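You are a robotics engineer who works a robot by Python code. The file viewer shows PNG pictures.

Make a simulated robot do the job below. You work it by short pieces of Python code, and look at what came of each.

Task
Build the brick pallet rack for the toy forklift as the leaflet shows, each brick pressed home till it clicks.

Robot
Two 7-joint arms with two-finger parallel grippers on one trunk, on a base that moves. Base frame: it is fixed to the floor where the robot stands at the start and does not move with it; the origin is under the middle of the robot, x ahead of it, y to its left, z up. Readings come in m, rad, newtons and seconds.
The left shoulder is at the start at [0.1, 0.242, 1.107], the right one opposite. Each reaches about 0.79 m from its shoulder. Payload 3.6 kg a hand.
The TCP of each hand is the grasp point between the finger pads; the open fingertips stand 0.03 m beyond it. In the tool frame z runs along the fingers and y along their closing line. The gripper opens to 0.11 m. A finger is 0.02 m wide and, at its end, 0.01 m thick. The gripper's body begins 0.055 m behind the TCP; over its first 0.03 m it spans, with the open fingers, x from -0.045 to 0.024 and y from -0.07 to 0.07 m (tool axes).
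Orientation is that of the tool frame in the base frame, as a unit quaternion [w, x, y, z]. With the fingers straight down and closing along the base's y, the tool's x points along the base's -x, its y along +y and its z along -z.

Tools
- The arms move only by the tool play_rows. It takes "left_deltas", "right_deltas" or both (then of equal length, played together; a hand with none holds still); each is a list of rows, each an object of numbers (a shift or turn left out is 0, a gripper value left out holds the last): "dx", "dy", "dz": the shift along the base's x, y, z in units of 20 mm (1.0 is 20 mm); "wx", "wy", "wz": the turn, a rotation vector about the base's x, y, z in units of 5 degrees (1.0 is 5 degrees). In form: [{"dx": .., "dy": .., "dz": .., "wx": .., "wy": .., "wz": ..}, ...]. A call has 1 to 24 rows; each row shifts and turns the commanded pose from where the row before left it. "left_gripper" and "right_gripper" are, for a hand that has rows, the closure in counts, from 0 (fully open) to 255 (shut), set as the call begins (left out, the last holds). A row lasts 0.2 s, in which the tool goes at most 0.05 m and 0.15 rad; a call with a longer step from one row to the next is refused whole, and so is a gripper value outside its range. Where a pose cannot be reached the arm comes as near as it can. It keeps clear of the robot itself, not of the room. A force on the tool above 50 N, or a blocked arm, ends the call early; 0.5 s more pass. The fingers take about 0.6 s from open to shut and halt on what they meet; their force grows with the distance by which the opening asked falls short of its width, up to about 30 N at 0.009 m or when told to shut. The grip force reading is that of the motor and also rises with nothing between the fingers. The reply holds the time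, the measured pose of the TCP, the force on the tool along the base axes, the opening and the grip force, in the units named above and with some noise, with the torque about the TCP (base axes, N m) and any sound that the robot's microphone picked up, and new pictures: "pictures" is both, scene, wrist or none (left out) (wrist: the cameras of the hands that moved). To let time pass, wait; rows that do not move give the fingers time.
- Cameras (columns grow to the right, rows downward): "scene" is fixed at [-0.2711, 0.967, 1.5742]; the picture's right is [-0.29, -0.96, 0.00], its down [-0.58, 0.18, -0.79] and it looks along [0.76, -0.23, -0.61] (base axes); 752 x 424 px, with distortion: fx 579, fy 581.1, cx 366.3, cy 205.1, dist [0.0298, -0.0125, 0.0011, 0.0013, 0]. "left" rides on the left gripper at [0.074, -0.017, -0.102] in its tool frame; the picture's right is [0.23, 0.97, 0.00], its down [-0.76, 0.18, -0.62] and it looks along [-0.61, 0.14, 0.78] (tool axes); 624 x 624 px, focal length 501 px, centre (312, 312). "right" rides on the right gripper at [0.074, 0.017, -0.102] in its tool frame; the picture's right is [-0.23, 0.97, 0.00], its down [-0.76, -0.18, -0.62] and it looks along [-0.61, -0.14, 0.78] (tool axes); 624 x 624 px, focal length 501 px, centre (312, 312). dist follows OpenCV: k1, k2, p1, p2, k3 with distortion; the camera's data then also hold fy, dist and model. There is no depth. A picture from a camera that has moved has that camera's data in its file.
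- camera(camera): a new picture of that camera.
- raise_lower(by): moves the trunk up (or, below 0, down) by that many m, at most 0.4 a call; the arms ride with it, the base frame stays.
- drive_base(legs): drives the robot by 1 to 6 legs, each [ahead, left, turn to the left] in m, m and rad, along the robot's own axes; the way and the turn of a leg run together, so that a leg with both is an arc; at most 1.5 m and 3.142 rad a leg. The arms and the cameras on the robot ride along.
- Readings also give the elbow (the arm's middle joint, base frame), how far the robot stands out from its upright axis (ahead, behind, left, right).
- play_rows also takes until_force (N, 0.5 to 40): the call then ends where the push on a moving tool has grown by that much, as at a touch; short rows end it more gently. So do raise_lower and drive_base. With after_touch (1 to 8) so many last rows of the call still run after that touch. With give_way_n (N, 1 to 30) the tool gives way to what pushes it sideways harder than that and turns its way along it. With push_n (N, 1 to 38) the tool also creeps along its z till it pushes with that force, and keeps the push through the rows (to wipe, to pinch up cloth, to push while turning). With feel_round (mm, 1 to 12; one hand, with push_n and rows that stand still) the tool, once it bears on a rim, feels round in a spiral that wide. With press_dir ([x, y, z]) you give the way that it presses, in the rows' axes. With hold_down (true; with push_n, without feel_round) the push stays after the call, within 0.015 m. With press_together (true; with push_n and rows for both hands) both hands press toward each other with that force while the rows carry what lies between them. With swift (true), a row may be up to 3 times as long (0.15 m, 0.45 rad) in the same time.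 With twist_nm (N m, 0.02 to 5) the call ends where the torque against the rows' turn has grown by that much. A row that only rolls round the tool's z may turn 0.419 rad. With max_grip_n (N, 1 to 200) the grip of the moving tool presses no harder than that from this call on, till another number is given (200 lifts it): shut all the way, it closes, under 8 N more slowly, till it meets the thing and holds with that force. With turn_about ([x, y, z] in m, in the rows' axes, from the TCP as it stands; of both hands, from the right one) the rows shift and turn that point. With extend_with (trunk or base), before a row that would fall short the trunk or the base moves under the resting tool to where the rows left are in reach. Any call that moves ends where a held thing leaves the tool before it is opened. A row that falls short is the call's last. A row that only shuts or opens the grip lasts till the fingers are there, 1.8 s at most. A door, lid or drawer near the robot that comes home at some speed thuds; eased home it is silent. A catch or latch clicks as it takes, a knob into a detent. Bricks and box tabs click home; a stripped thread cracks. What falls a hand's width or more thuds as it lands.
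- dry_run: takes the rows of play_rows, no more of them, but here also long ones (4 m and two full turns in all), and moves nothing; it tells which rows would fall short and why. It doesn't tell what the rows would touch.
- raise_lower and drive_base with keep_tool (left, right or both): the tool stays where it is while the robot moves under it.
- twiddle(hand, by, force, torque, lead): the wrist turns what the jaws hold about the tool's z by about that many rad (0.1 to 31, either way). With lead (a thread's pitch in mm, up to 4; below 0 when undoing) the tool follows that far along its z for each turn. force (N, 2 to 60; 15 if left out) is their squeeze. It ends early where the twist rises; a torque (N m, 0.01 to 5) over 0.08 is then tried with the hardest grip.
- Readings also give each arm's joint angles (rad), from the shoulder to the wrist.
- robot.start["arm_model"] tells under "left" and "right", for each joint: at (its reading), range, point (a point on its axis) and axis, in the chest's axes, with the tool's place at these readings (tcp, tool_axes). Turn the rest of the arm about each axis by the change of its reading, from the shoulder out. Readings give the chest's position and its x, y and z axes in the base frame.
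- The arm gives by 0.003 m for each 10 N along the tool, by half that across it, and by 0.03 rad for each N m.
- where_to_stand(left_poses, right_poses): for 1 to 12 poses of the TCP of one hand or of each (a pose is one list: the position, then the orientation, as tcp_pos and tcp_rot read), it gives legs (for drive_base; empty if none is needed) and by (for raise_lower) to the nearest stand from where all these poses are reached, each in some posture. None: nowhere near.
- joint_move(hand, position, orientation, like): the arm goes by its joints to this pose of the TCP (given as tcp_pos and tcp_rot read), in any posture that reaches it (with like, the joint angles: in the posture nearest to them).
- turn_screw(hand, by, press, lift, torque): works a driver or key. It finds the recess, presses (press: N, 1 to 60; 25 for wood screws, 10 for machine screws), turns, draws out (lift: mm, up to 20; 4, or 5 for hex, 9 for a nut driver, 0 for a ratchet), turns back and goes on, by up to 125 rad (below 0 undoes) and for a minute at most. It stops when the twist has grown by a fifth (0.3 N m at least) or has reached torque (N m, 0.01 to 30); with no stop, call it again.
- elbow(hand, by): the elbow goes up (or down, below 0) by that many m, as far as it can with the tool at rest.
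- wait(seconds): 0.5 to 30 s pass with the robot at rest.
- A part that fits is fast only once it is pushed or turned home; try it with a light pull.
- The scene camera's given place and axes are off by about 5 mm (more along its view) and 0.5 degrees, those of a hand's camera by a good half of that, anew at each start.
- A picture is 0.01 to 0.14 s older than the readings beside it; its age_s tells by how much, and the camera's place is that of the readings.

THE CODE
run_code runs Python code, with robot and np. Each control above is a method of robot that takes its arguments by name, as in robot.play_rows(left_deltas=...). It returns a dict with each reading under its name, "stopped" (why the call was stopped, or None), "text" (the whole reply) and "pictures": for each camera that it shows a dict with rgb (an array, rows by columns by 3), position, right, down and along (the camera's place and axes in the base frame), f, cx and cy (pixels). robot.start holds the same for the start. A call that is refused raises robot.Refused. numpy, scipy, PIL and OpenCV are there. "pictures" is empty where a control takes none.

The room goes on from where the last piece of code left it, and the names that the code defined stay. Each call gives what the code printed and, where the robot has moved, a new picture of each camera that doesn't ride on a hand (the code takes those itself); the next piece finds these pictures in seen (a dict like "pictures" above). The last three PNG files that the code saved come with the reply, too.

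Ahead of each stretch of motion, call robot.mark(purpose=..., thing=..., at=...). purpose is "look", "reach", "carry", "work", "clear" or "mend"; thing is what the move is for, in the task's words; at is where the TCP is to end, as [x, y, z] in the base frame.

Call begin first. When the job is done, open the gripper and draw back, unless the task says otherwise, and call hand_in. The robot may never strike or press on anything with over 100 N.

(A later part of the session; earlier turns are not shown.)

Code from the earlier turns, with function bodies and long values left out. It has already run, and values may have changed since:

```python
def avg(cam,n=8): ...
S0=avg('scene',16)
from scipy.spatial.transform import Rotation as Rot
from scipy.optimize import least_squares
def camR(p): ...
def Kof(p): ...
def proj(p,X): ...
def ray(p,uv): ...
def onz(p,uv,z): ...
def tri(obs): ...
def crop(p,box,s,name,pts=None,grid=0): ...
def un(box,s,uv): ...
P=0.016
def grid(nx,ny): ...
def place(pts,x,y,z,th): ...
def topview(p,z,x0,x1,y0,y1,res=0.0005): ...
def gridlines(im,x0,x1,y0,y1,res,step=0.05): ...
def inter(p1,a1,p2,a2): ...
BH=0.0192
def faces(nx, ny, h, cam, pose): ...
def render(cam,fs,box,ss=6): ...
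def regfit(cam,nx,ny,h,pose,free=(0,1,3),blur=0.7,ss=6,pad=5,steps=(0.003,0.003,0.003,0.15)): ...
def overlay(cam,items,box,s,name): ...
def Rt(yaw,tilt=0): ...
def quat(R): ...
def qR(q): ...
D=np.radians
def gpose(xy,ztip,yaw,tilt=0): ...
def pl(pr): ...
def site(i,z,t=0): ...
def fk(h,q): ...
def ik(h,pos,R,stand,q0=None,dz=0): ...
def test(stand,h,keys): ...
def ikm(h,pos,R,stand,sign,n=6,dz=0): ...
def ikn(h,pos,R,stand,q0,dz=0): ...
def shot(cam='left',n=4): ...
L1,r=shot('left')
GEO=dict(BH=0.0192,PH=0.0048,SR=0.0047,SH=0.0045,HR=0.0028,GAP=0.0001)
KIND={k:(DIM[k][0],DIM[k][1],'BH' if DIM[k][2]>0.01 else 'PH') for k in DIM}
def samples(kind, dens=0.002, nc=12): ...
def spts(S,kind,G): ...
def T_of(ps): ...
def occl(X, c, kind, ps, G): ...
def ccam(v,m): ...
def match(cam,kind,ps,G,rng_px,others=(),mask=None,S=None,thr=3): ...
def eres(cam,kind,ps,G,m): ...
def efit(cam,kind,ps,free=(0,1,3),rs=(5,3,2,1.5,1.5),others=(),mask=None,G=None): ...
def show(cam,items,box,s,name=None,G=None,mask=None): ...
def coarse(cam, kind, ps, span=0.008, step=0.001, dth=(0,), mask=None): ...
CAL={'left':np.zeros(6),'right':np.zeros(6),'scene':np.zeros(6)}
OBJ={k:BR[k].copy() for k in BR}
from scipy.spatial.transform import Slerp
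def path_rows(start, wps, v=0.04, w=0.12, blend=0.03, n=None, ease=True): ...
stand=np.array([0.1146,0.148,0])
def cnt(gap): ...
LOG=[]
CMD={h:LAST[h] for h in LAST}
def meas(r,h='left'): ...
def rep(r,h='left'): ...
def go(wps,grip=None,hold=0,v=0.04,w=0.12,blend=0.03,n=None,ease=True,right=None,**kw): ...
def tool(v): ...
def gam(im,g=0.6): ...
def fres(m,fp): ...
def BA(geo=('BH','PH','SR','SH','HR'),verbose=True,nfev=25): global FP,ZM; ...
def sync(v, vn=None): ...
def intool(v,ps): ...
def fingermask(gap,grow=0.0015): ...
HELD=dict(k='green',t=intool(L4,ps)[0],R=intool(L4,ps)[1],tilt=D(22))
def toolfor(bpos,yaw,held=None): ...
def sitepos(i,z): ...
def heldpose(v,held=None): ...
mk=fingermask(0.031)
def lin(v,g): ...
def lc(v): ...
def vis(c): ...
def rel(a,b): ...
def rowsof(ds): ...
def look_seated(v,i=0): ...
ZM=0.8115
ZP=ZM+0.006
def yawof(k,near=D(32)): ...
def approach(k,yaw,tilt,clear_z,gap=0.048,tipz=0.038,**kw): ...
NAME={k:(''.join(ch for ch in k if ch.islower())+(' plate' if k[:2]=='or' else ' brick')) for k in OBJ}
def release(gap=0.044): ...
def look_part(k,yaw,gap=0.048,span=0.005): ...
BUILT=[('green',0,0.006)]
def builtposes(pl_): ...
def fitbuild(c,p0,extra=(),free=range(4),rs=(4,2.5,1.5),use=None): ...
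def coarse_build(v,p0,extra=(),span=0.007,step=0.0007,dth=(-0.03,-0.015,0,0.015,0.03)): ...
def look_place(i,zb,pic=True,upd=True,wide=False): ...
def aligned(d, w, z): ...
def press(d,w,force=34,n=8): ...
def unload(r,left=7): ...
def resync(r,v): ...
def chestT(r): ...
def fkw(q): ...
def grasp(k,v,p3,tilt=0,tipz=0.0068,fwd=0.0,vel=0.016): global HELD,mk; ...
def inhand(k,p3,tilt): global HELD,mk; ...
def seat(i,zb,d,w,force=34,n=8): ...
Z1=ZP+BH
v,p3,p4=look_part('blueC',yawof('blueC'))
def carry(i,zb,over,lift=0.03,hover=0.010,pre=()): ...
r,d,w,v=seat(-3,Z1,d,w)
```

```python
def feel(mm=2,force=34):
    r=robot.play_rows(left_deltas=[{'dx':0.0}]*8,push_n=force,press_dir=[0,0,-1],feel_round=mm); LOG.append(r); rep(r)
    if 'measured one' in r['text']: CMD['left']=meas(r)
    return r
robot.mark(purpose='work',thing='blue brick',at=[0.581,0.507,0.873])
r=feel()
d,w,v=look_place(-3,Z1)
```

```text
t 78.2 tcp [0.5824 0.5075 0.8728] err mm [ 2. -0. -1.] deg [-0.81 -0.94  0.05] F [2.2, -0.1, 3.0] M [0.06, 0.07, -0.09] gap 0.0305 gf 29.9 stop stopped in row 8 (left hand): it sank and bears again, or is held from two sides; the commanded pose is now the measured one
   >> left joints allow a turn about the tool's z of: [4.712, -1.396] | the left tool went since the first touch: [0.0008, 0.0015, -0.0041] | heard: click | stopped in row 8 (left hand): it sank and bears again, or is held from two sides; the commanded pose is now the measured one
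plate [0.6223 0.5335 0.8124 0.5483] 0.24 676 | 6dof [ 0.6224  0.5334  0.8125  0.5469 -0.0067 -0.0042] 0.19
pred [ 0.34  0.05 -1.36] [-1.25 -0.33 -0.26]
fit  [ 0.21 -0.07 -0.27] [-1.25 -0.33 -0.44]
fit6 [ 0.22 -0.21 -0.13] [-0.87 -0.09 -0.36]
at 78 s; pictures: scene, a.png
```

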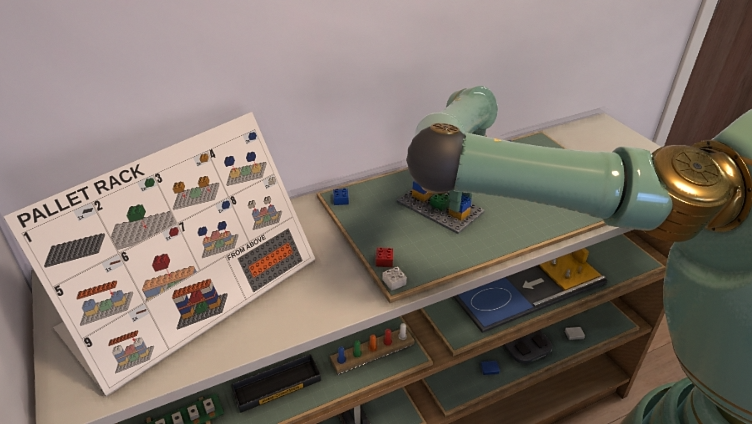

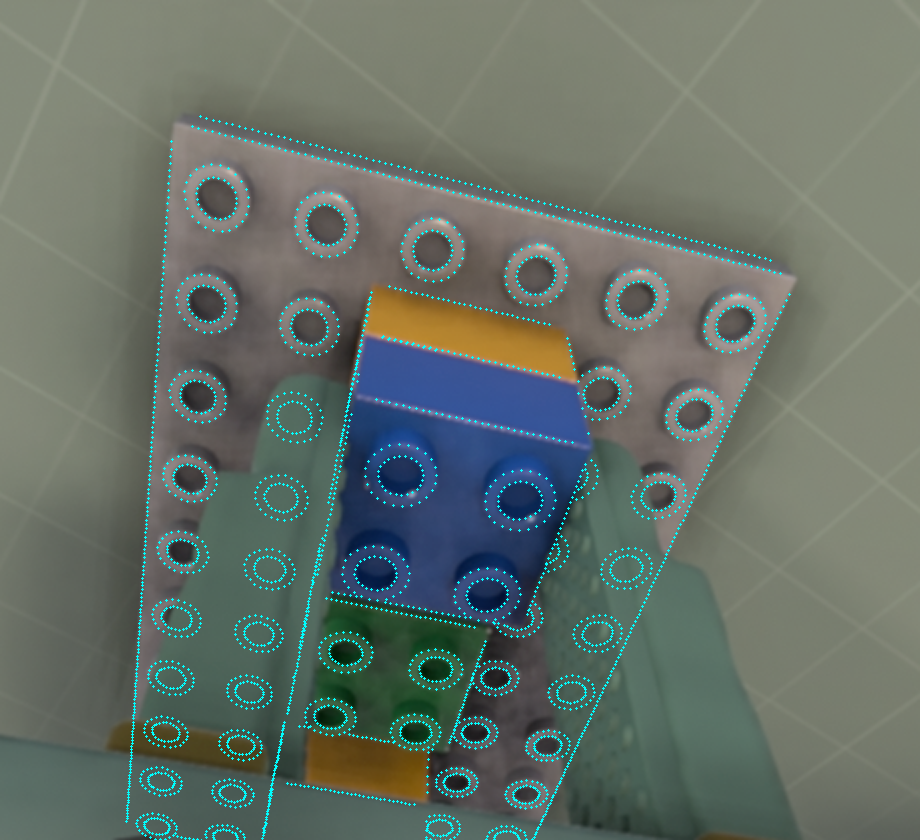

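```python
BUILT.append(('blueC',-3,0.006+BH))
def resync(r,v):
    pm,Rm=meas(r); pv,Rv=tool(v); e=0.5*(pm+pv)-CMD['left'][0]; ew=Rot.from_matrix(Rot.from_matrix([Rm,Rv]).mean().as_matrix()@CMD['left'][1].T).as_rotvec()
    print('resync',(e*1000).round(1),np.degrees(ew).round(2)); k=0.7 if np.linalg.norm(ew)>D(0.45) else 0
    CMD['left']=(CMD['left'][0]+0.6*e,Rot.from_rotvec(k*ew).as_matrix()@CMD['left'][1])
robot.mark(purpose='clear',thing='blue brick',at=[0.582,0.507,0.915])
release(0.042)
o=OBJ['orange1']; lat=np.array([-np.sin(o[3]),np.cos(o[3])]); keep=o.copy(); OBJ['orange1']=np.r_[o[:2]+0.004*lat,o[2:]]
r=approach('orange1',o[3],0,0.915,gap=0.042,tipz=0.020,hold=2); OBJ['orange1']=keep; assert r is not None
v,p3,p4=look_part('orange1',o[3],gap=0.042,span=0.004); resync(r,v)
c=lc(v); m=fingermask(0.042)
q=OBJ['orange2'].copy(); q[:3]+=p4[:3]-OBJ['orange1'][:3]; q4,e,n=efit(c,KIND['orange2'],q,free=range(4),rs=(5,3,2,1.5),mask=m); print(q4,e,n)
print('o2 in o1',(rel(q4,p4)[0]*1000).round(1),np.degrees(rel(q4,p4)[1]).round(2))
tp,tR=tool(v); print('tip in o1',(T_of(p4)[0].T@(tp+0.03*tR[:,2]-p4[:3])*1000).round(1))
show(vis(c),[(KIND['orange1'],p4),(KIND['orange2'],q4)],(100,0,480,400),3,'a.png');
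```

```text
t 78.7 tcp [0.5814 0.5095 0.871 ] err mm [-1.   2.  -1.8] deg [0.11 0.03 0.  ] F [0.9, 1.1, -0.6] M [-0.04, 0.02, 0.01] gap 0.0414 gf 0.1 stop None
   >> left joints allow a turn about the tool's z of: [4.712, -1.396]
t 81.6 tcp [0.5981 0.2105 0.8608] err mm [ 1.   1.  -0.7] deg [0.   0.   0.28] F [0.9, -0.4, 0.4] M [-0.02, 0.0, 0.02] gap 0.0414 gf 0.0 stop None
   >> left joints allow a turn about the tool's z of: [5.585, -1.571]
orange1 map [0.5977 0.2056 0.8115 0.1613] fit [0.5978 0.2063 0.8115 0.1592] 0.37 496 free z [0.5975 0.2062 0.8122 0.1594] 0.19
resync [ 0.5  1.3 -0.8] [0.04 0.1  0.23]
[0.61082981 0.16413534 0.81212069 0.18418572] 0.19348151360166685 229
o2 in o1 [  6.5 -43.6  -0.1] [0.   0.   1.42]
tip in o1 [ 0.3  5.  18.4]
at 82 s; pictures: scene, a.png
```

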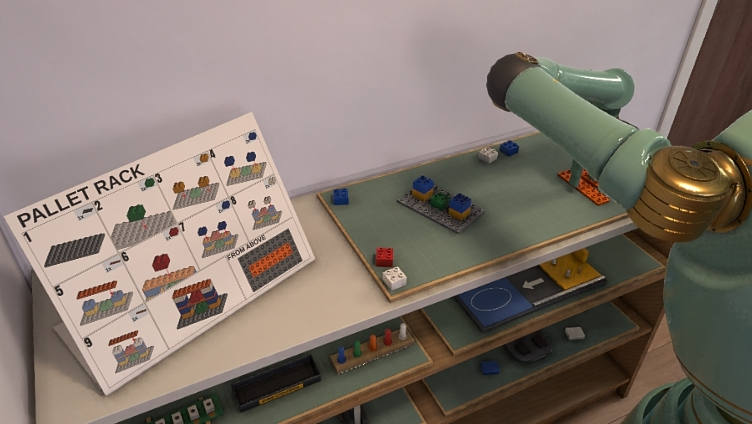

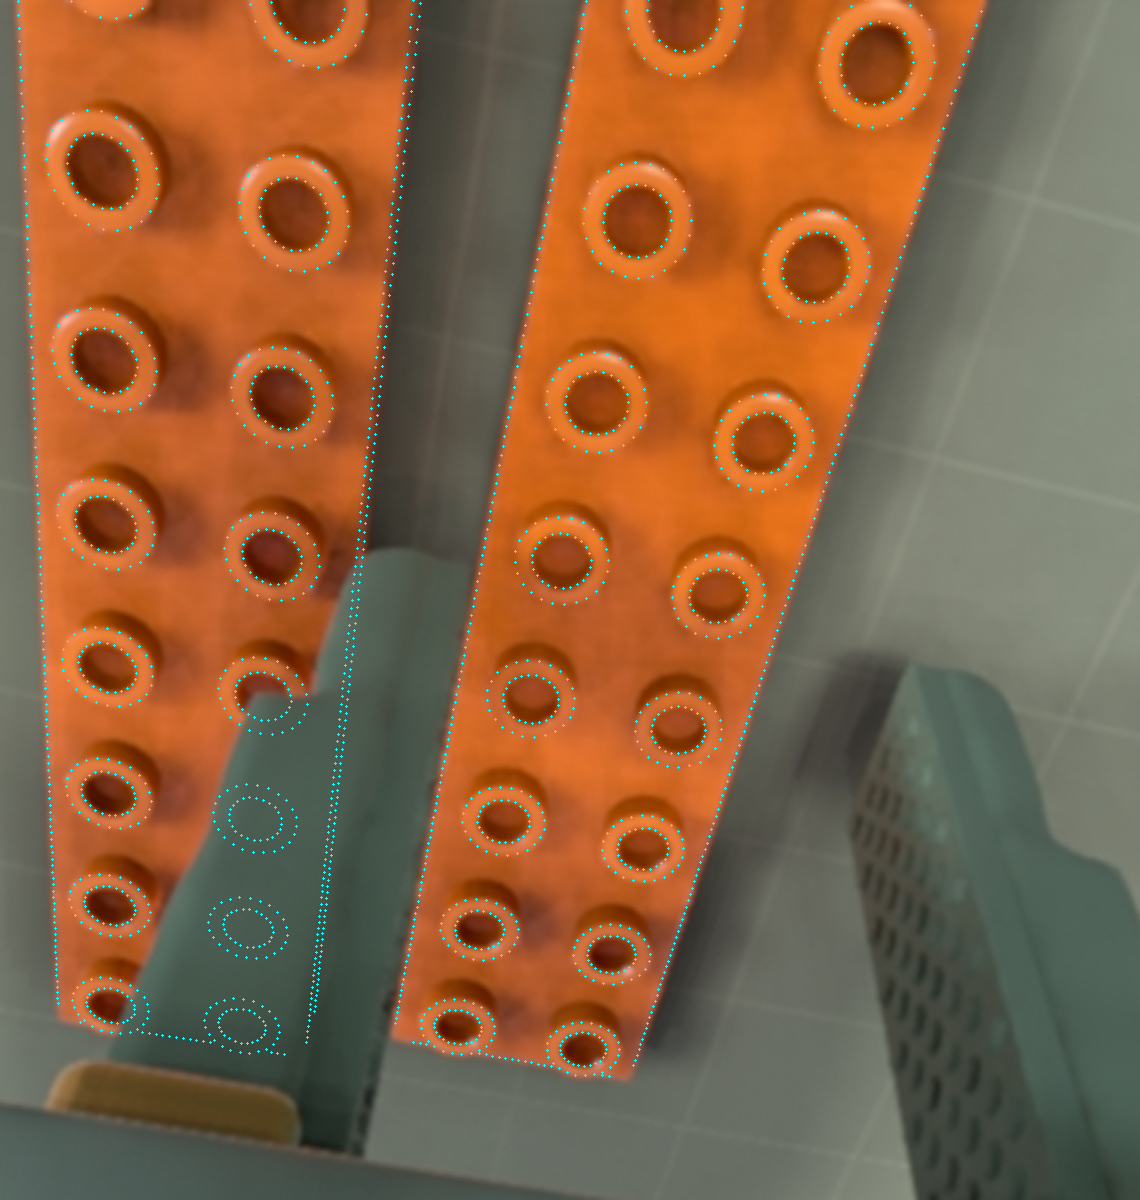

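```python
PO1=p4.copy(); PO2=q4.copy()
Rp=T_of(p4)[0]; R2=Rt(p4[3]+D(0.3))
r=go([(CMD['left'][0]+Rp@[-0.0003,-0.0012,-0.008],R2)],n=2,hold=1)
v,_=shot('left'); c=lc(v); p4,e,n=efit(c,KIND['orange1'],PO1,free=range(4),rs=(8,5,3,2,1.5),mask=m); tp,tR=tool(v)
tipo=T_of(p4)[0].T@(tp+0.03*tR[:,2]-p4[:3]); print(e,n,'tip in o1',(tipo*1000).round(1))
assert e<0.3 and abs(tipo[1]-0.0038)<0.0015
ds=[Rp@[0,0.0038-tipo[1],-0.002]]+[[0,0,-0.0015]]*int((tipo[2]+0.002)/0.0015)
r=robot.play_rows(left_deltas=rowsof(ds),until_force=3); LOG.append(r); rep(r)
v,_=shot('left'); c=lc(v); p4,e,n=efit(c,KIND['orange1'],PO1,free=range(4),rs=(8,5,3,2,1.5),mask=m); tp,tR=tool(v)
tipo=T_of(p4)[0].T@(tp+0.03*tR[:,2]-p4[:3]); print(p4,e,n,'tip in o1',(tipo*1000).round(1))
show(vis(c),[(KIND['orange1'],p4)],(100,0,480,400),3,'a.png');
```

```text
t 82.3 tcp [0.5964 0.2088 0.8526] err mm [-0.9 -0.3 -0.4] deg [0.   0.   0.09] F [-0.5, 0.8, -0.6] M [-0.04, 0.03, -0.01] gap 0.0414 gf 0.0 stop None
   >> left joints allow a turn about the tool's z of: [5.585, -1.571]
0.2071648249640426 562 tip in o1 [-0.8  4.  11.5]
t 84.6 tcp [0.596  0.2094 0.8421] err mm [ -1.3   0.3 -10.9] deg [0.   0.   0.09] F [-0.2, -0.4, 1.8] M [0.03, 0.01, 0.05] gap 0.0416 gf 0.1 stop stopped in row 9 (left hand): the force on the tool changed by as much as was asked; the commanded pose now lies on the row's line, as far along as the tool got
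   >> left joints allow a turn about the tool's z of: [5.236, -1.571] | stopped in row 9 (left hand): the force on the tool changed by as much as was asked; the commanded pose now lies on the row's line, as far along as the tool got
[0.5982944  0.20571378 0.81233976 0.15906083] 0.21356708557353676 554 tip in o1 [-1.5  3.9 -0.3]
at 85 s; pictures: scene, a.png
```

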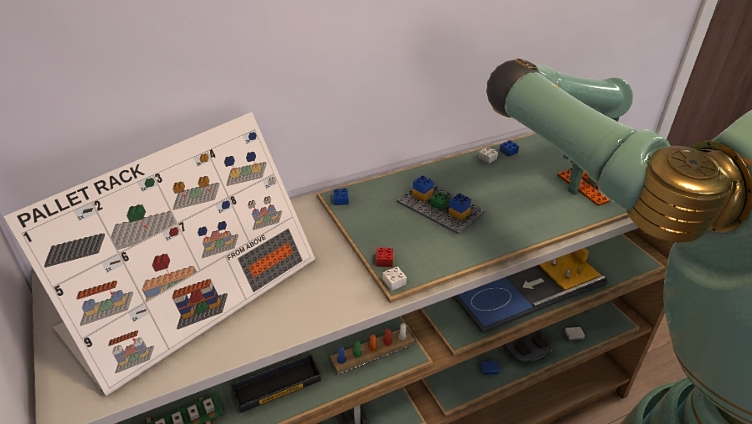

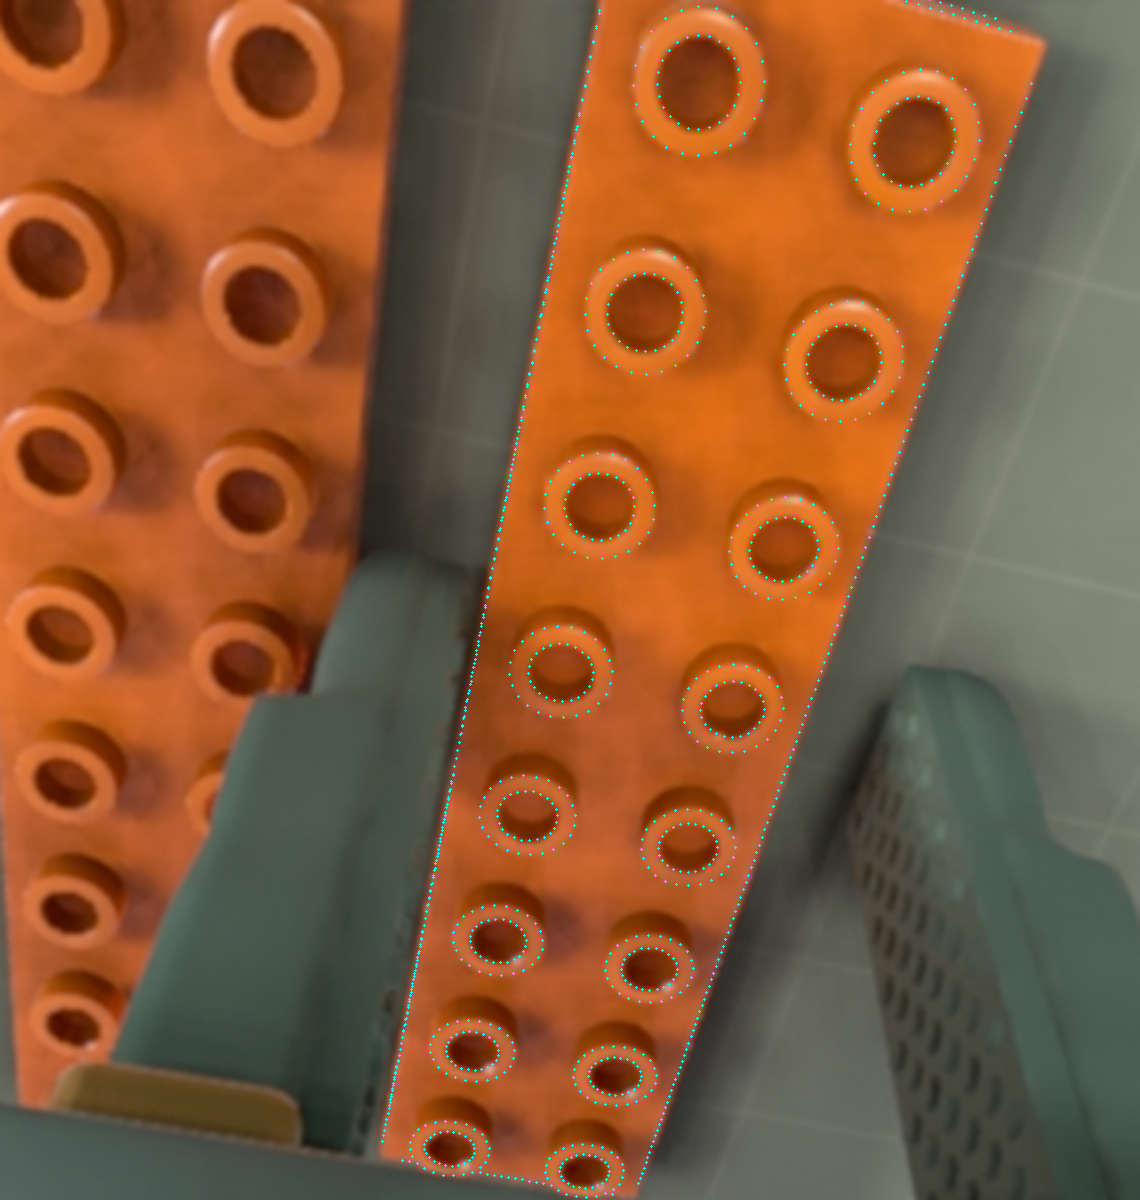

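```python
CMD['left']=(np.array([0.5964,0.2092,0.8414]),CMD['left'][1])
r=go([(CMD['left'][0]+Rp@[0.0008,0,0.0011],CMD['left'][1])],n=1,grip=255,hold=1)
v,ps=inhand('orange1',p4,0); assert 0.029<r['left_finger_gap']<0.033
c=lc(v); p6,e,n=efit(c,KIND['orange1'],np.r_[ps,0,0],free=range(6),rs=(2,1.5),mask=mk); print(p6,e)
assert abs(HELD['t'][0])<0.004
Z2=ZP+2*BH
r=carry(0,Z2,Z2+0.03,lift=0.04,hover=0.011); assert r is not None
d,w,v=look_place(0,Z2)
c=lc(v); h6,e,n=efit(c,KIND['orange1'],heldpose(v),free=range(6),rs=(3,2,1.5),mask=mk); print(heldpose(v).round(4),h6.round(4),e,r['left_finger_gap'])
```

```text
t 85.1 tcp [0.5977 0.2092 0.8422] err mm [ 0.5 -0.1 -0.3] deg [-0.01  0.11  0.09] F [-0.4, 0.3, -0.3] M [0.03, 0.01, -0.01] gap 0.0309 gf 30.2 stop None
   >> left joints allow a turn about the tool's z of: [5.236, -1.571]
held [0.5969 0.2091 0.8125 0.1628] 0.32 455 in tool [-1.24 -0.18 29.67] tip in brick [-1.2  0.2 -0.3]
[ 5.96902322e-01  2.09308089e-01  8.12509625e-01  1.63692817e-01
  2.49414691e-02 -5.22694169e-04] 0.19294275889932308
t 88.6 tcp [0.6205 0.5317 0.8963] err mm [-0.6 -1.3 -0.3] deg [-0.2   0.3  -0.09] F [0.0, -0.1, -0.2] M [0.01, 0.01, 0.03] gap 0.0309 gf 30.1 stop None
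   >> left joints allow a turn about the tool's z of: [4.712, -1.571]
plate [0.6228 0.5345 0.8119 0.5496] 0.24 443 | 6dof [ 6.228e-01  5.346e-01  8.118e-01  5.508e-01  7.700e-03 -7.000e-04] 0.21
pred [-3.18  1.72 10.46] [-0.1   0.24 -0.25]
fit  [-3.2   1.67 10.48] [-0.1   0.24 -0.24]
fit6 [-3.22  2.06 10.6 ] [-0.54  0.27 -0.31]
[ 0.6192  0.5343  0.8668  0.5453 -0.0017  0.0042] [0.6191 0.5344 0.8669 0.5464 0.0206 0.0046] 0.21155351143856155 0.0309
at 89 s; pictures: scene, a.png
```

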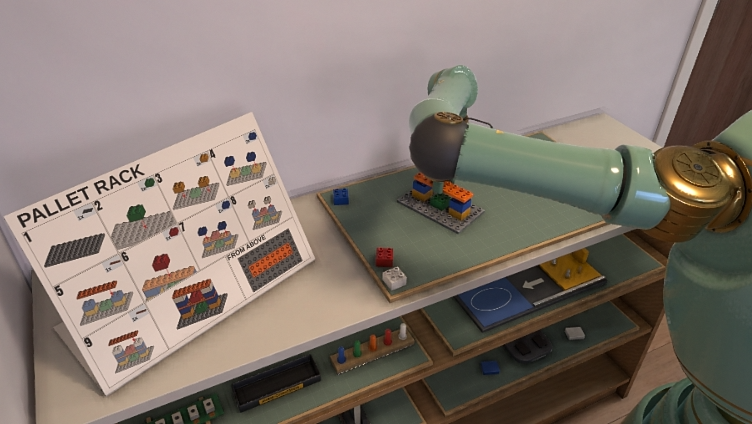

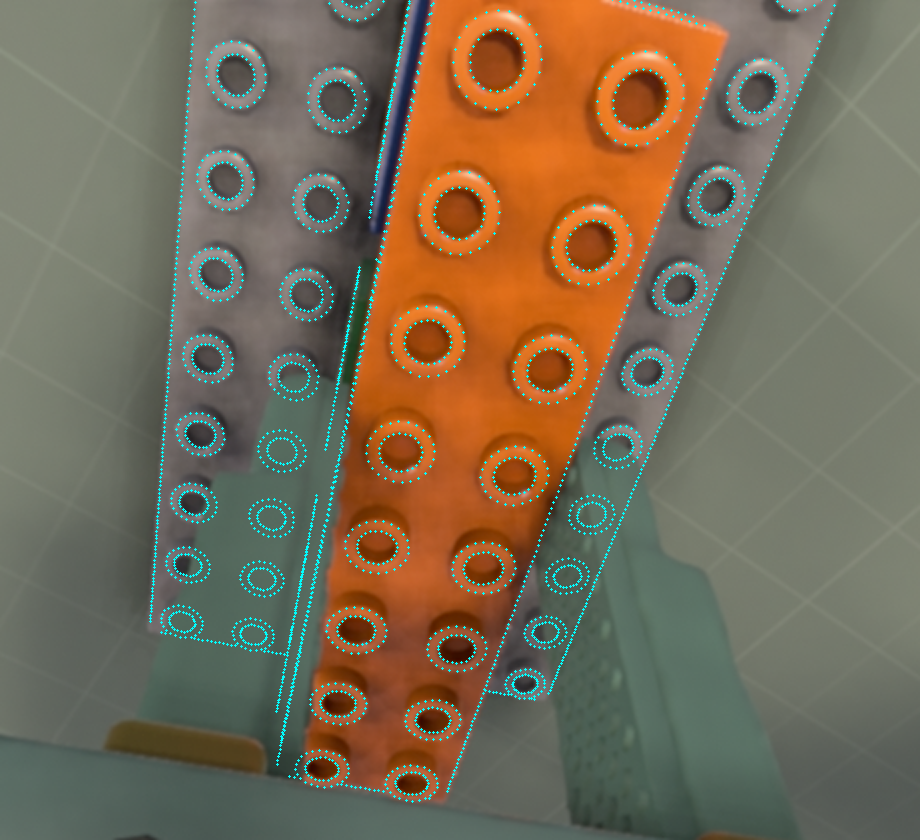

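```python
HELD['t'],HELD['R']=intool(v,h6)
d,w,v=look_place(0,Z2,pic=False)
r=go([aligned(d,w,0.0066)],n=2,hold=2)
d,w,v=look_place(0,Z2)
```

```text
plate [0.6228 0.5345 0.8119 0.5495] 0.23 434 | 6dof [ 6.228e-01  5.346e-01  8.118e-01  5.508e-01  7.500e-03 -5.000e-04] 0.21
pred [-3.22  1.86 10.51] [ 1.18  0.26 -0.17]
fit  [-3.22  1.85 10.51] [ 1.18  0.26 -0.18]
fit6 [-3.24  2.22 10.63] [ 0.75  0.29 -0.25]
t 89.5 tcp [0.6221 0.5328 0.892 ] err mm [-2.8 -0.2 -0.6] deg [-0.2   0.3  -0.29] F [0.0, 0.2, 0.5] M [-0.01, 0.01, -0.02] gap 0.0309 gf 30.0 stop None
   >> left joints allow a turn about the tool's z of: [4.712, -1.571]
plate [0.6231 0.5327 0.8122 0.5474] 0.21 403 | 6dof [ 0.6231  0.5327  0.8123  0.5469 -0.0018 -0.0014] 0.21
pred [ 0.42 -0.23  6.06] [ 1.16  0.3  -0.15]
fit  [ 0.43 -0.22  6.03] [ 1.16  0.3  -0.17]
fit6 [ 0.5  -0.3   5.96] [ 1.26  0.38 -0.14]
at 90 s; pictures: scene, a.png
```

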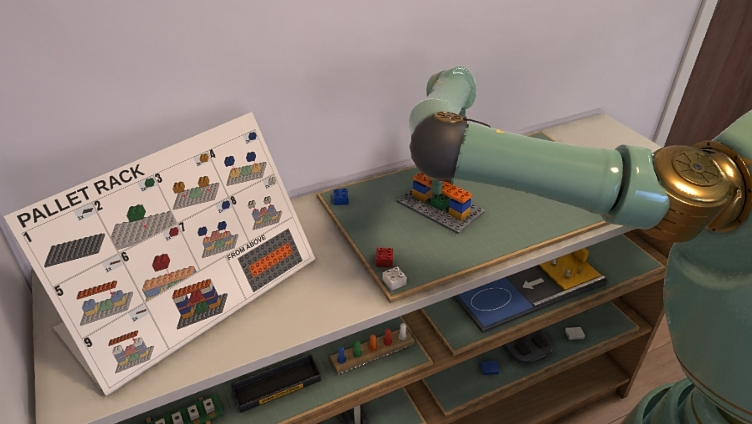

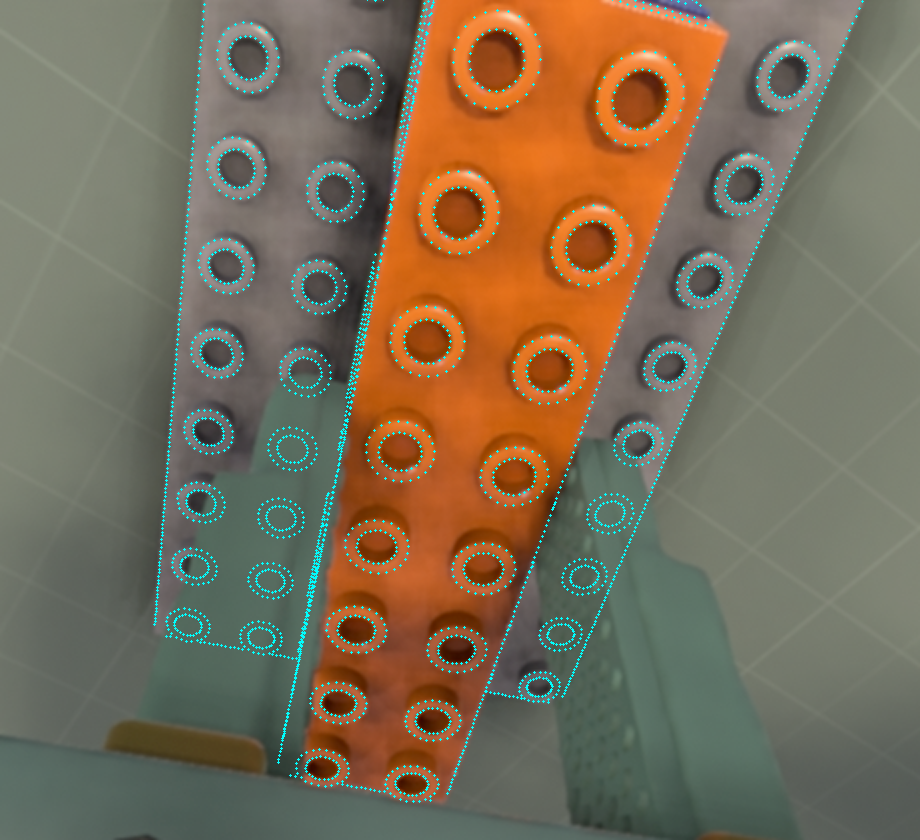

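```python
robot.mark(purpose='work',thing='orange plate',at=[0.622,0.533,0.886])
r=go([aligned(d-[0,0.0002,0],w,0.0048)],n=1)
r=feel(2,36)
def look6(i,zb):
    v,_=shot('left'); c=lc(v); hb=heldpose(v); kd=KIND[HELD['k']]
    h0=coarse(v|{kk:c[kk] for kk in('position','right','down','along')},kd,hb,span=0.002,step=0.0005,mask=mk)
    h6,e1,n1=efit(c,kd,h0,free=range(6),rs=(5,3,2,1.5),mask=mk)
    p0=coarse_build(v,OBJ['plate'],[(kd,h6)])
    p4,e2,n2=fitbuild(c,p0,[(kd,h6)],rs=(4,3,2,1.5)); p6,e6,_=fitbuild(c,p4,[(kd,h6)],free=range(6),rs=(2,1.5))
    d,w=rel(h6,p6); d=d-[i*P,0,zb-ZM]; print('plate',p6.round(4),round(e6,2),'part',round(e1,2),(d*1000).round(2),np.degrees(w).round(2))
    if e6<0.35: OBJ['plate']=np.r_[p6[:2],ZM,p6[3]]
    show(vis(c),[(kd,h6),(KIND['plate'],p6)]+builtposes(p6),(100,0,560,420),2,'a.png'); return d,w,v
d,w,v=look6(0,Z2)
```

```text
t 90.0 tcp [0.625  0.5333 0.892 ] err mm [0.7 0.2 0.6] deg [-0.31  0.27  0.03] F [-1.4, -0.4, 0.4] M [0.01, 0.01, -0.01] gap 0.0309 gf 30.0 stop None
   >> left joints allow a turn about the tool's z of: [4.712, -1.571]
t 95.6 tcp [0.624  0.5342 0.8857] err mm [-0.3  1.1 -5.7] deg [-0.35 -0.46 -0.45] F [1.7, 0.2, 2.7] M [0.05, -0.04, 0.0] gap 0.0309 gf 29.8 stop stopped in row 8 (left hand): it sank and bears again, or is held from two sides; the commanded pose is now the measured one
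   >> left joints allow a turn about the tool's z of: [4.712, -1.571] | the left tool went since the first touch: [0.0008, 0.0009, -0.0048] | heard: click | stopped in row 8 (left hand): it sank and bears again, or is held from two sides; the commanded pose is now the measured one
plate [ 6.265e-01  5.346e-01  8.117e-01  5.472e-01 -6.000e-04 -1.500e-03] 0.23 part 0.2 [-0.01 -0.03  0.5 ] [-0.04  0.04 -0.05]
at 96 s; pictures: scene, a.png
```

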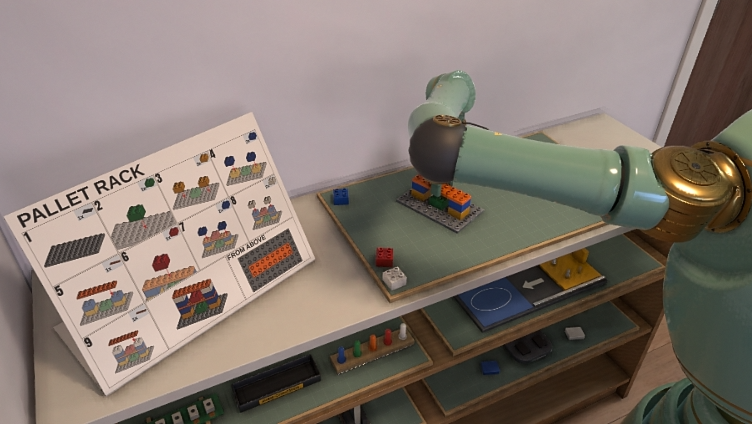

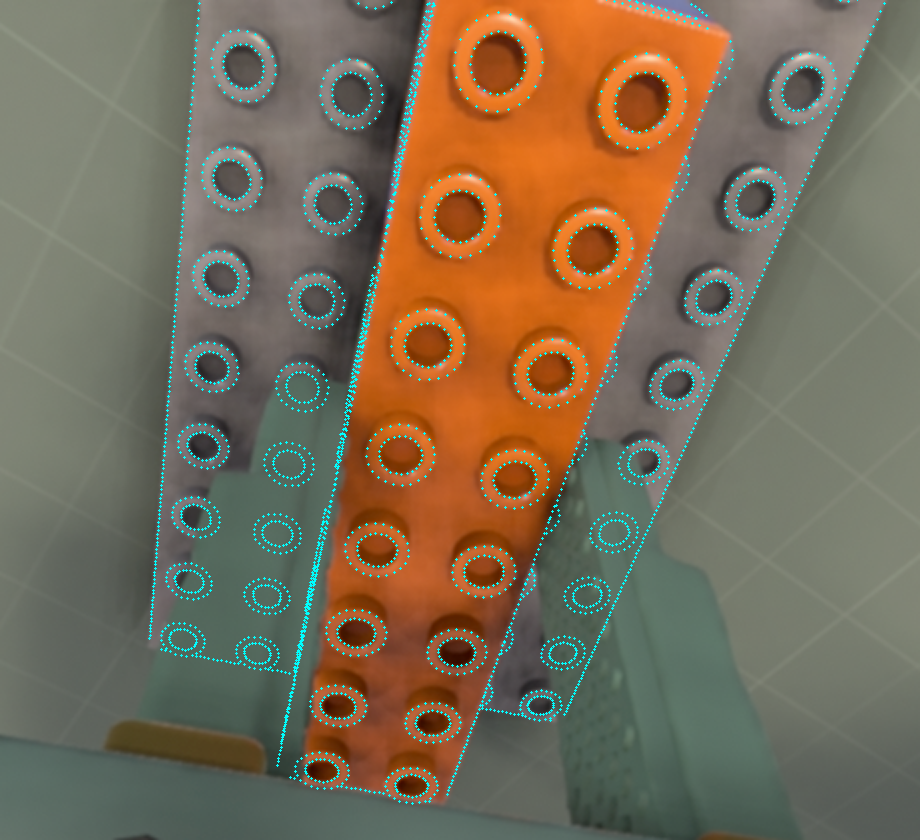

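```python
GEO['OH']=0.0064; KIND['orange1']=(8,2,'OH'); KIND['orange2']=(8,2,'OH'); OH=0.0064
BUILT.append(('orange1',0,0.006+2*BH))
robot.mark(purpose='clear',thing='orange plate',at=[0.624,0.534,0.925])
release(0.048)
r=approach('red',yawof('red',D(-10)),0,0.93); assert r is not None
v,p3,p4=look_part('red',yawof('red',D(-10))); resync(r,v); print(r['left_joint angles'],r['left_elbow'])
```

```text
t 96.1 tcp [0.6237 0.5331 0.8849] err mm [-0.3 -1.1 -0.8] deg [0. 0. 0.] F [-0.4, 0.0, 0.5] M [0.01, 0.0, -0.03] gap 0.0477 gf 0.0 stop None
   >> left joints allow a turn about the tool's z of: [4.712, -1.571]
t 99.0 tcp [0.4994 0.6973 0.8782] err mm [ 0.6 -1.3 -1.3] deg [0.06 0.34 0.41] F [-0.4, 0.1, 1.0] M [-0.01, 0.02, 0.0] gap 0.0477 gf 0.1 stop None
   >> left joints allow a turn about the tool's z of: [3.316, -2.618]
red map [ 0.4988  0.6986  0.8115 -0.3549] fit [ 0.4968  0.6975  0.8115 -0.347 ] 0.26 197 free z [ 0.4967  0.6975  0.8117 -0.3475] 0.25
resync [-0.1 -0.9 -1.7] [0.07 0.41 0.36]
[2.032, 1.674, -1.904, 1.789, 2.084, -1.791, 0.33] [0.2094, 0.7046, 1.0981]
at 99 s; pictures: scene, a.png
```

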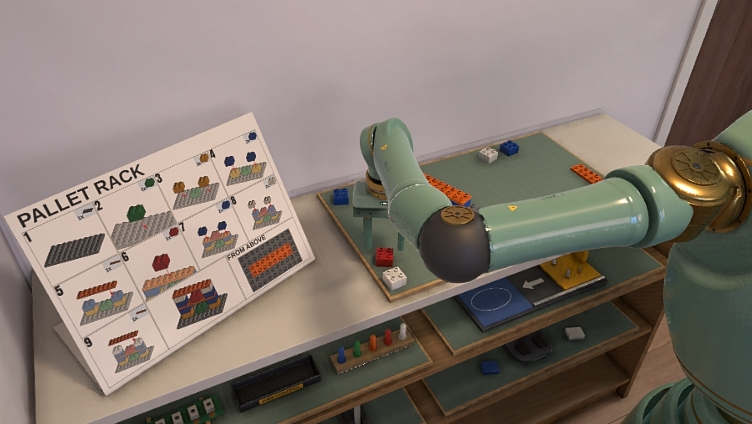

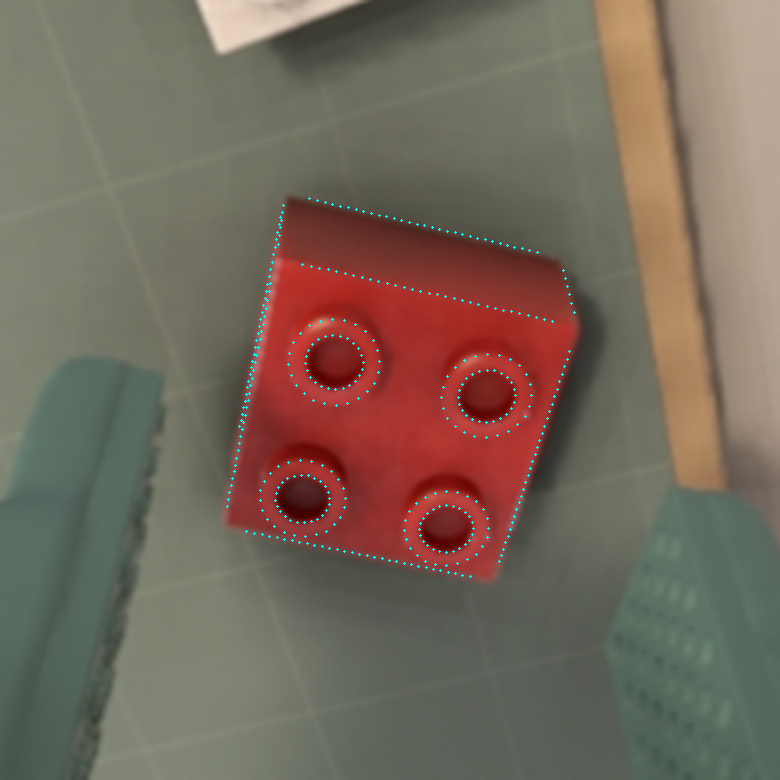

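```python
def seat(i,zb,d,w,force=34):
    bias=np.array([0,0.0003,0])
    r=go([aligned(d-bias,w,0.0062)],n=2,hold=2)
    d,w,v=look_place(i,zb,pic=False)
    assert np.hypot(d[0],d[1])<0.0025 and abs(w[2])<D(1.2) and d[2]>0.003, 'not lined up'
    p,R=aligned(d-bias*.5,w,0.0015); robot.mark(purpose='work',thing=NAME[HELD['k']],at=[float(x) for x in p-[0,0,0.0015]])
    p1,_=aligned(d-bias*.5,w,min(d[2],0.0052))
    rows=path_rows(CMD['left'],[(p1,R)],n=1)+[{'dx':0.0}]*(1 if np.hypot(d[0],d[1])>0.0005 else 0)+path_rows((p1,R),[(p,R)],n=2)
    r=robot.play_rows(left_deltas=rows); LOG.append(r); CMD['left']=(p,R); rep(r)
    d,w,v=look_place(i,zb,pic=False)
    if d[2]<0.0036 and np.hypot(d[0],d[1])<0.0007:
        r=press(np.array([0,0,0.0015]),w,force,7)
    else: r=feel(2,force)
    d,w,v=look6(i,zb); return r,d,w,v
def leave(gap=0.048):
    r=LOG[-1]
    if r['left_contact_force'][2]>12: unload(r)
    else: robot.mark(purpose='clear',thing=NAME[HELD['k']],at=[float(x) for x in meas(r)[0]+[0,0,0.035]])
    r=release(gap); pm=meas(r)[0]; CMD['left']=(0.3*CMD['left'][0]+0.7*pm,CMD['left'][1])
Z3=Z2+OH
grasp('red',v,p4,tipz=0.007)
r=carry(0,Z3,Z3+0.028,lift=0.04,hover=0.010); assert r is not None
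d,w,v=look_place(0,Z3)
r,d,w,v=seat(0,Z3,d,w)
```

```text
t 100.0 tcp [0.4971 0.6995 0.8489] err mm [-0.3  2.  -0.9] deg [-0.13 -0.09 -0.13] F [0.1, 0.3, 0.3] M [0.01, 0.0, 0.0] gap 0.0477 gf 0.0 stop None
   >> left joints allow a turn about the tool's z of: [3.316, -2.618]
t 101.2 tcp [0.4974 0.6996 0.8487] err mm [-0.   2.1 -1.1] deg [-0.13 -0.09  0.1 ] F [0.2, 0.0, -0.6] M [0.03, 0.01, 0.0] gap 0.0305 gf 30.0 stop None
   >> left joints allow a turn about the tool's z of: [3.316, -2.618]
held [ 0.4974  0.6988  0.8125 -0.3551] 0.21 136 in tool [-1.22 -0.24 36.04] tip in brick [-1.2  0.2  6. ]
t 104.3 tcp [0.6257 0.535  0.909 ] err mm [0.3 0.8 0.7] deg [-0.05 -0.25 -0.39] F [-0.4, -0.1, 0.9] M [-0.02, 0.0, -0.03] gap 0.0305 gf 30.2 stop None
   >> left joints allow a turn about the tool's z of: [5.236, -1.396]
plate [0.6263 0.5346 0.812  0.5454] 0.21 823 | 6dof [6.262e-01 5.346e-01 8.120e-01 5.455e-01 7.000e-04 4.000e-04] 0.22
pred [0.97 0.91 9.39] [-0.04 -0.11 -0.69]
fit  [1.02 0.99 9.23] [-0.04 -0.11 -0.57]
fit6 [1.01 1.01 9.23] [-0.09 -0.13 -0.57]
t 105.2 tcp [0.6248 0.5329 0.9051] err mm [-0.  -0.2 -0.2] deg [-0.02 -0.36 -0.5 ] F [0.3, -0.2, -0.3] M [-0.01, -0.04, 0.0] gap 0.0305 gf 30.6 stop None
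   >> left joints allow a turn about the tool's z of: [5.236, -1.396]
plate [0.6247 0.5336 0.8112 0.5478] 0.22 830 | 6dof [ 6.247e-01  5.336e-01  8.112e-01  5.478e-01  3.000e-04 -3.000e-04] 0.22
pred [ 0.52 -0.14  6.03] [-0.05 -0.1  -0.19]
fit  [ 0.62 -0.04  5.82] [-0.05 -0.1  -0.13]
fit6 [ 0.63 -0.03  5.82] [-0.06 -0.09 -0.13]
t 106.3 tcp [0.6245 0.534  0.9031] err mm [0.3 1.  2.2] deg [ 0.13 -0.44  0.05] F [-1.7, 2.2, 8.8] M [0.01, -0.1, 0.02] gap 0.0305 gf 30.0 stop None
   >> left joints allow a turn about the tool's z of: [5.236, -1.396]
plate [0.6259 0.5339 0.8114 0.5471] 0.24 800 | 6dof [ 6.260e-01  5.339e-01  8.114e-01  5.469e-01 -8.000e-04 -1.600e-03] 0.22
pred [-0.16  0.55  4.47] [-0.16 -0.33  0.33]
fit  [0.03 0.68 4.16] [-0.16 -0.33  0.48]
fit6 [0.06 0.65 4.18] [-0.11 -0.24  0.5 ]
t 109.5 tcp [0.6255 0.533  0.8997] err mm [ 1.3  0.  -1.2] deg [-0.05 -0.25 -0.9 ] F [1.6, 1.0, 3.1] M [0.02, -0.02, 0.04] gap 0.0305 gf 29.8 stop stopped in row 8 (left hand): it sank and bears again, or is held from two sides; the commanded pose is now the measured one
   >> left joints allow a turn about the tool's z of: [4.712, -1.396] | the left tool went since the first touch: [0.002, 0.0005, -0.0042] | heard: click | stopped in row 8 (left hand): it sank and bears again, or is held from two sides; the commanded pose is now the measured one
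plate [ 0.6268  0.5349  0.8113  0.5477  0.0012 -0.0038] 0.22 part 0.21 [ 0.09 -0.26  0.31] [-0.53 -0.68 -0.56]
at 110 s; pictures: scene, a.png
```

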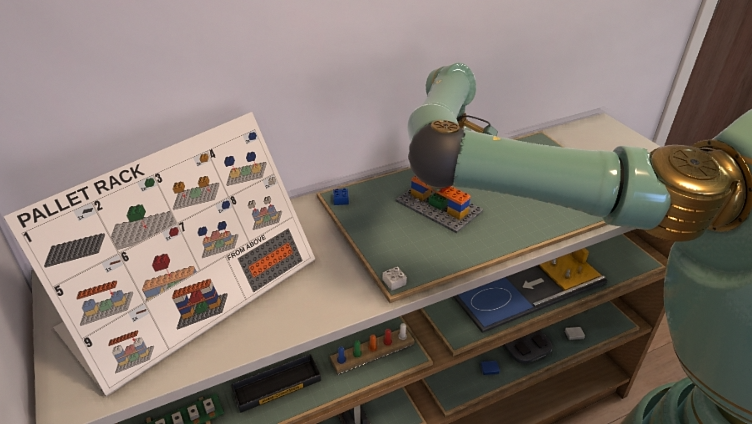

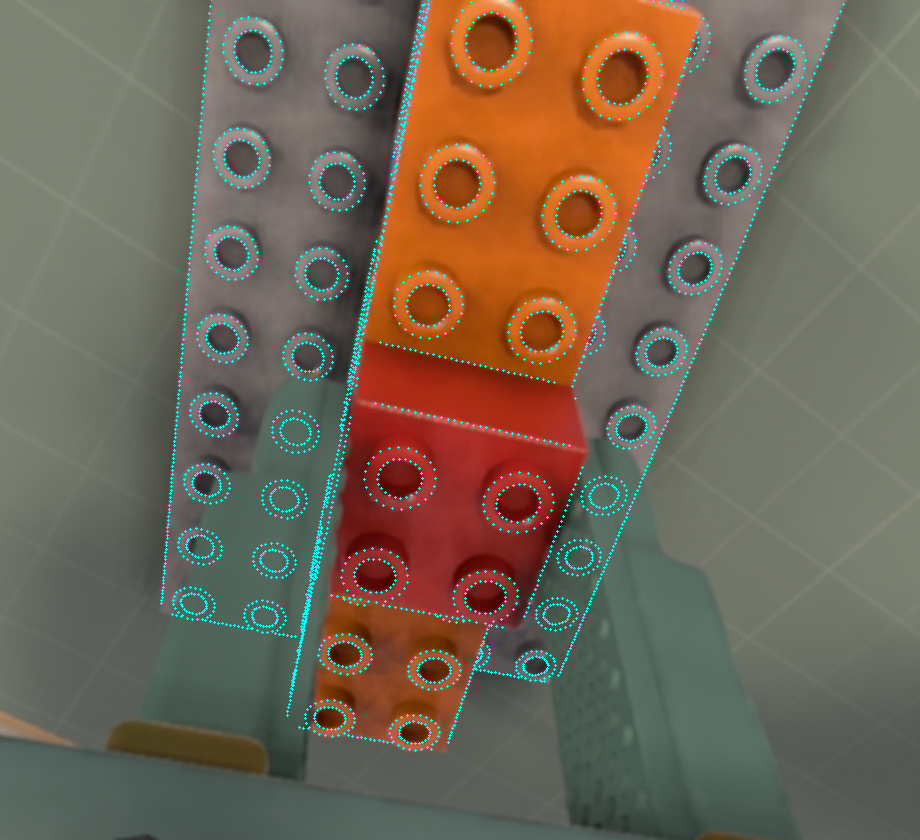

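```python
BUILT.append(('red',0,0.006+2*BH+OH))
cs=ccam(S0,CAL['scene']); cl=ccam(L1,CAL['left'])
print(tri([(cs,np.array([315,259.])),(cl,np.array([554,219.]))]))
# rectangle fit of the leaflet's four corners
uv=np.array([[106.5,395],[315,259],[252,112],[4.5,216]])
def rect(x):
    o=np.array([x[0],x[1],0.806]); a=np.array([np.cos(x[2]),np.sin(x[2]),0]); b=np.array([-a[1],a[0],0])*np.cos(x[3])+[0,0,np.sin(x[3])]
    return np.array([o,o+x[4]*a,o+x[4]*a+x[5]*b,o+x[5]*b])
q=least_squares(lambda x:(proj(cs,rect(x))-uv).ravel(),[0.35,1.2,-1.2,1.0,0.42,0.3]); print(rect(q.x).round(3),q.fun.round(1))
pg,Rg=gpose(OBJ['blueA'][:2],ZM+0.0075,yawof('blueA',0),D(14)); qq,e,el,mg=ikn('left',pg,Rg,stand,np.array(LOG[-1]['left_joint angles'])); print(fkw(qq)[2].round(2))
```

```text
(array([0.54894627, 0.82232567, 0.80459556]), [array([-0.2, -0.2]), array([-0.2, -0.5])])
[[0.345 1.188 0.806]
 [0.547 0.822 0.806]
 [0.678 0.895 1.065]
 [0.476 1.26  1.065]] [-0.1  0.   0.  -0.  -0.1 -0.1  0.1  0. ]
[[0.21 0.32 1.11]
 [0.21 0.39 1.11]
 [0.26 0.47 1.09]
 [0.38 0.65 1.04]
 [0.46 0.69 1.03]
 [0.65 0.74 1.03]
 [0.67 0.74 0.98]]
at 110 s; pictures: none, as the robot has not moved
```

```python
leave()
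r=approach('blueA',yawof('blueA',0),D(14),0.945); assert r is not None
v,p3,p4=look_part('blueA',yawof('blueA',0)); resync(r,v); print(r['left_joint angles'],r['left_elbow'])
```

```text
t 110.1 tcp [0.6256 0.5339 0.8977] err mm [ 0.1  0.9 -2. ] deg [ 0.03 -0.11  0.11] F [0.3, -0.1, 0.6] M [-0.03, 0.0, -0.02] gap 0.0476 gf 0.0 stop None
   >> left joints allow a turn about the tool's z of: [4.712, -1.396]
t 112.9 tcp [0.6917 0.7355 0.8783] err mm [-0.9  2.8 -0.3] deg [-0.14 -0.08 -0.01] F [0.1, 0.0, 0.5] M [0.0, 0.01, -0.01] gap 0.0476 gf 0.0 stop None
   >> left joints allow a turn about the tool's z of: [2.967, -3.142]
blueA map [ 0.7071  0.7295  0.8115 -0.212 ] fit [ 0.7057  0.7294  0.8115 -0.2123] 0.24 189 free z [ 0.7064  0.7294  0.8107 -0.2124] 0.25
resync [-0.8  2.9 -1. ] [-0.05  0.03 -0.1 ]
[1.695, 1.127, -1.59, 0.927, 2.131, -1.468, -0.014] [0.3727, 0.6578, 1.0929]
at 113 s; pictures: scene, a.png
```

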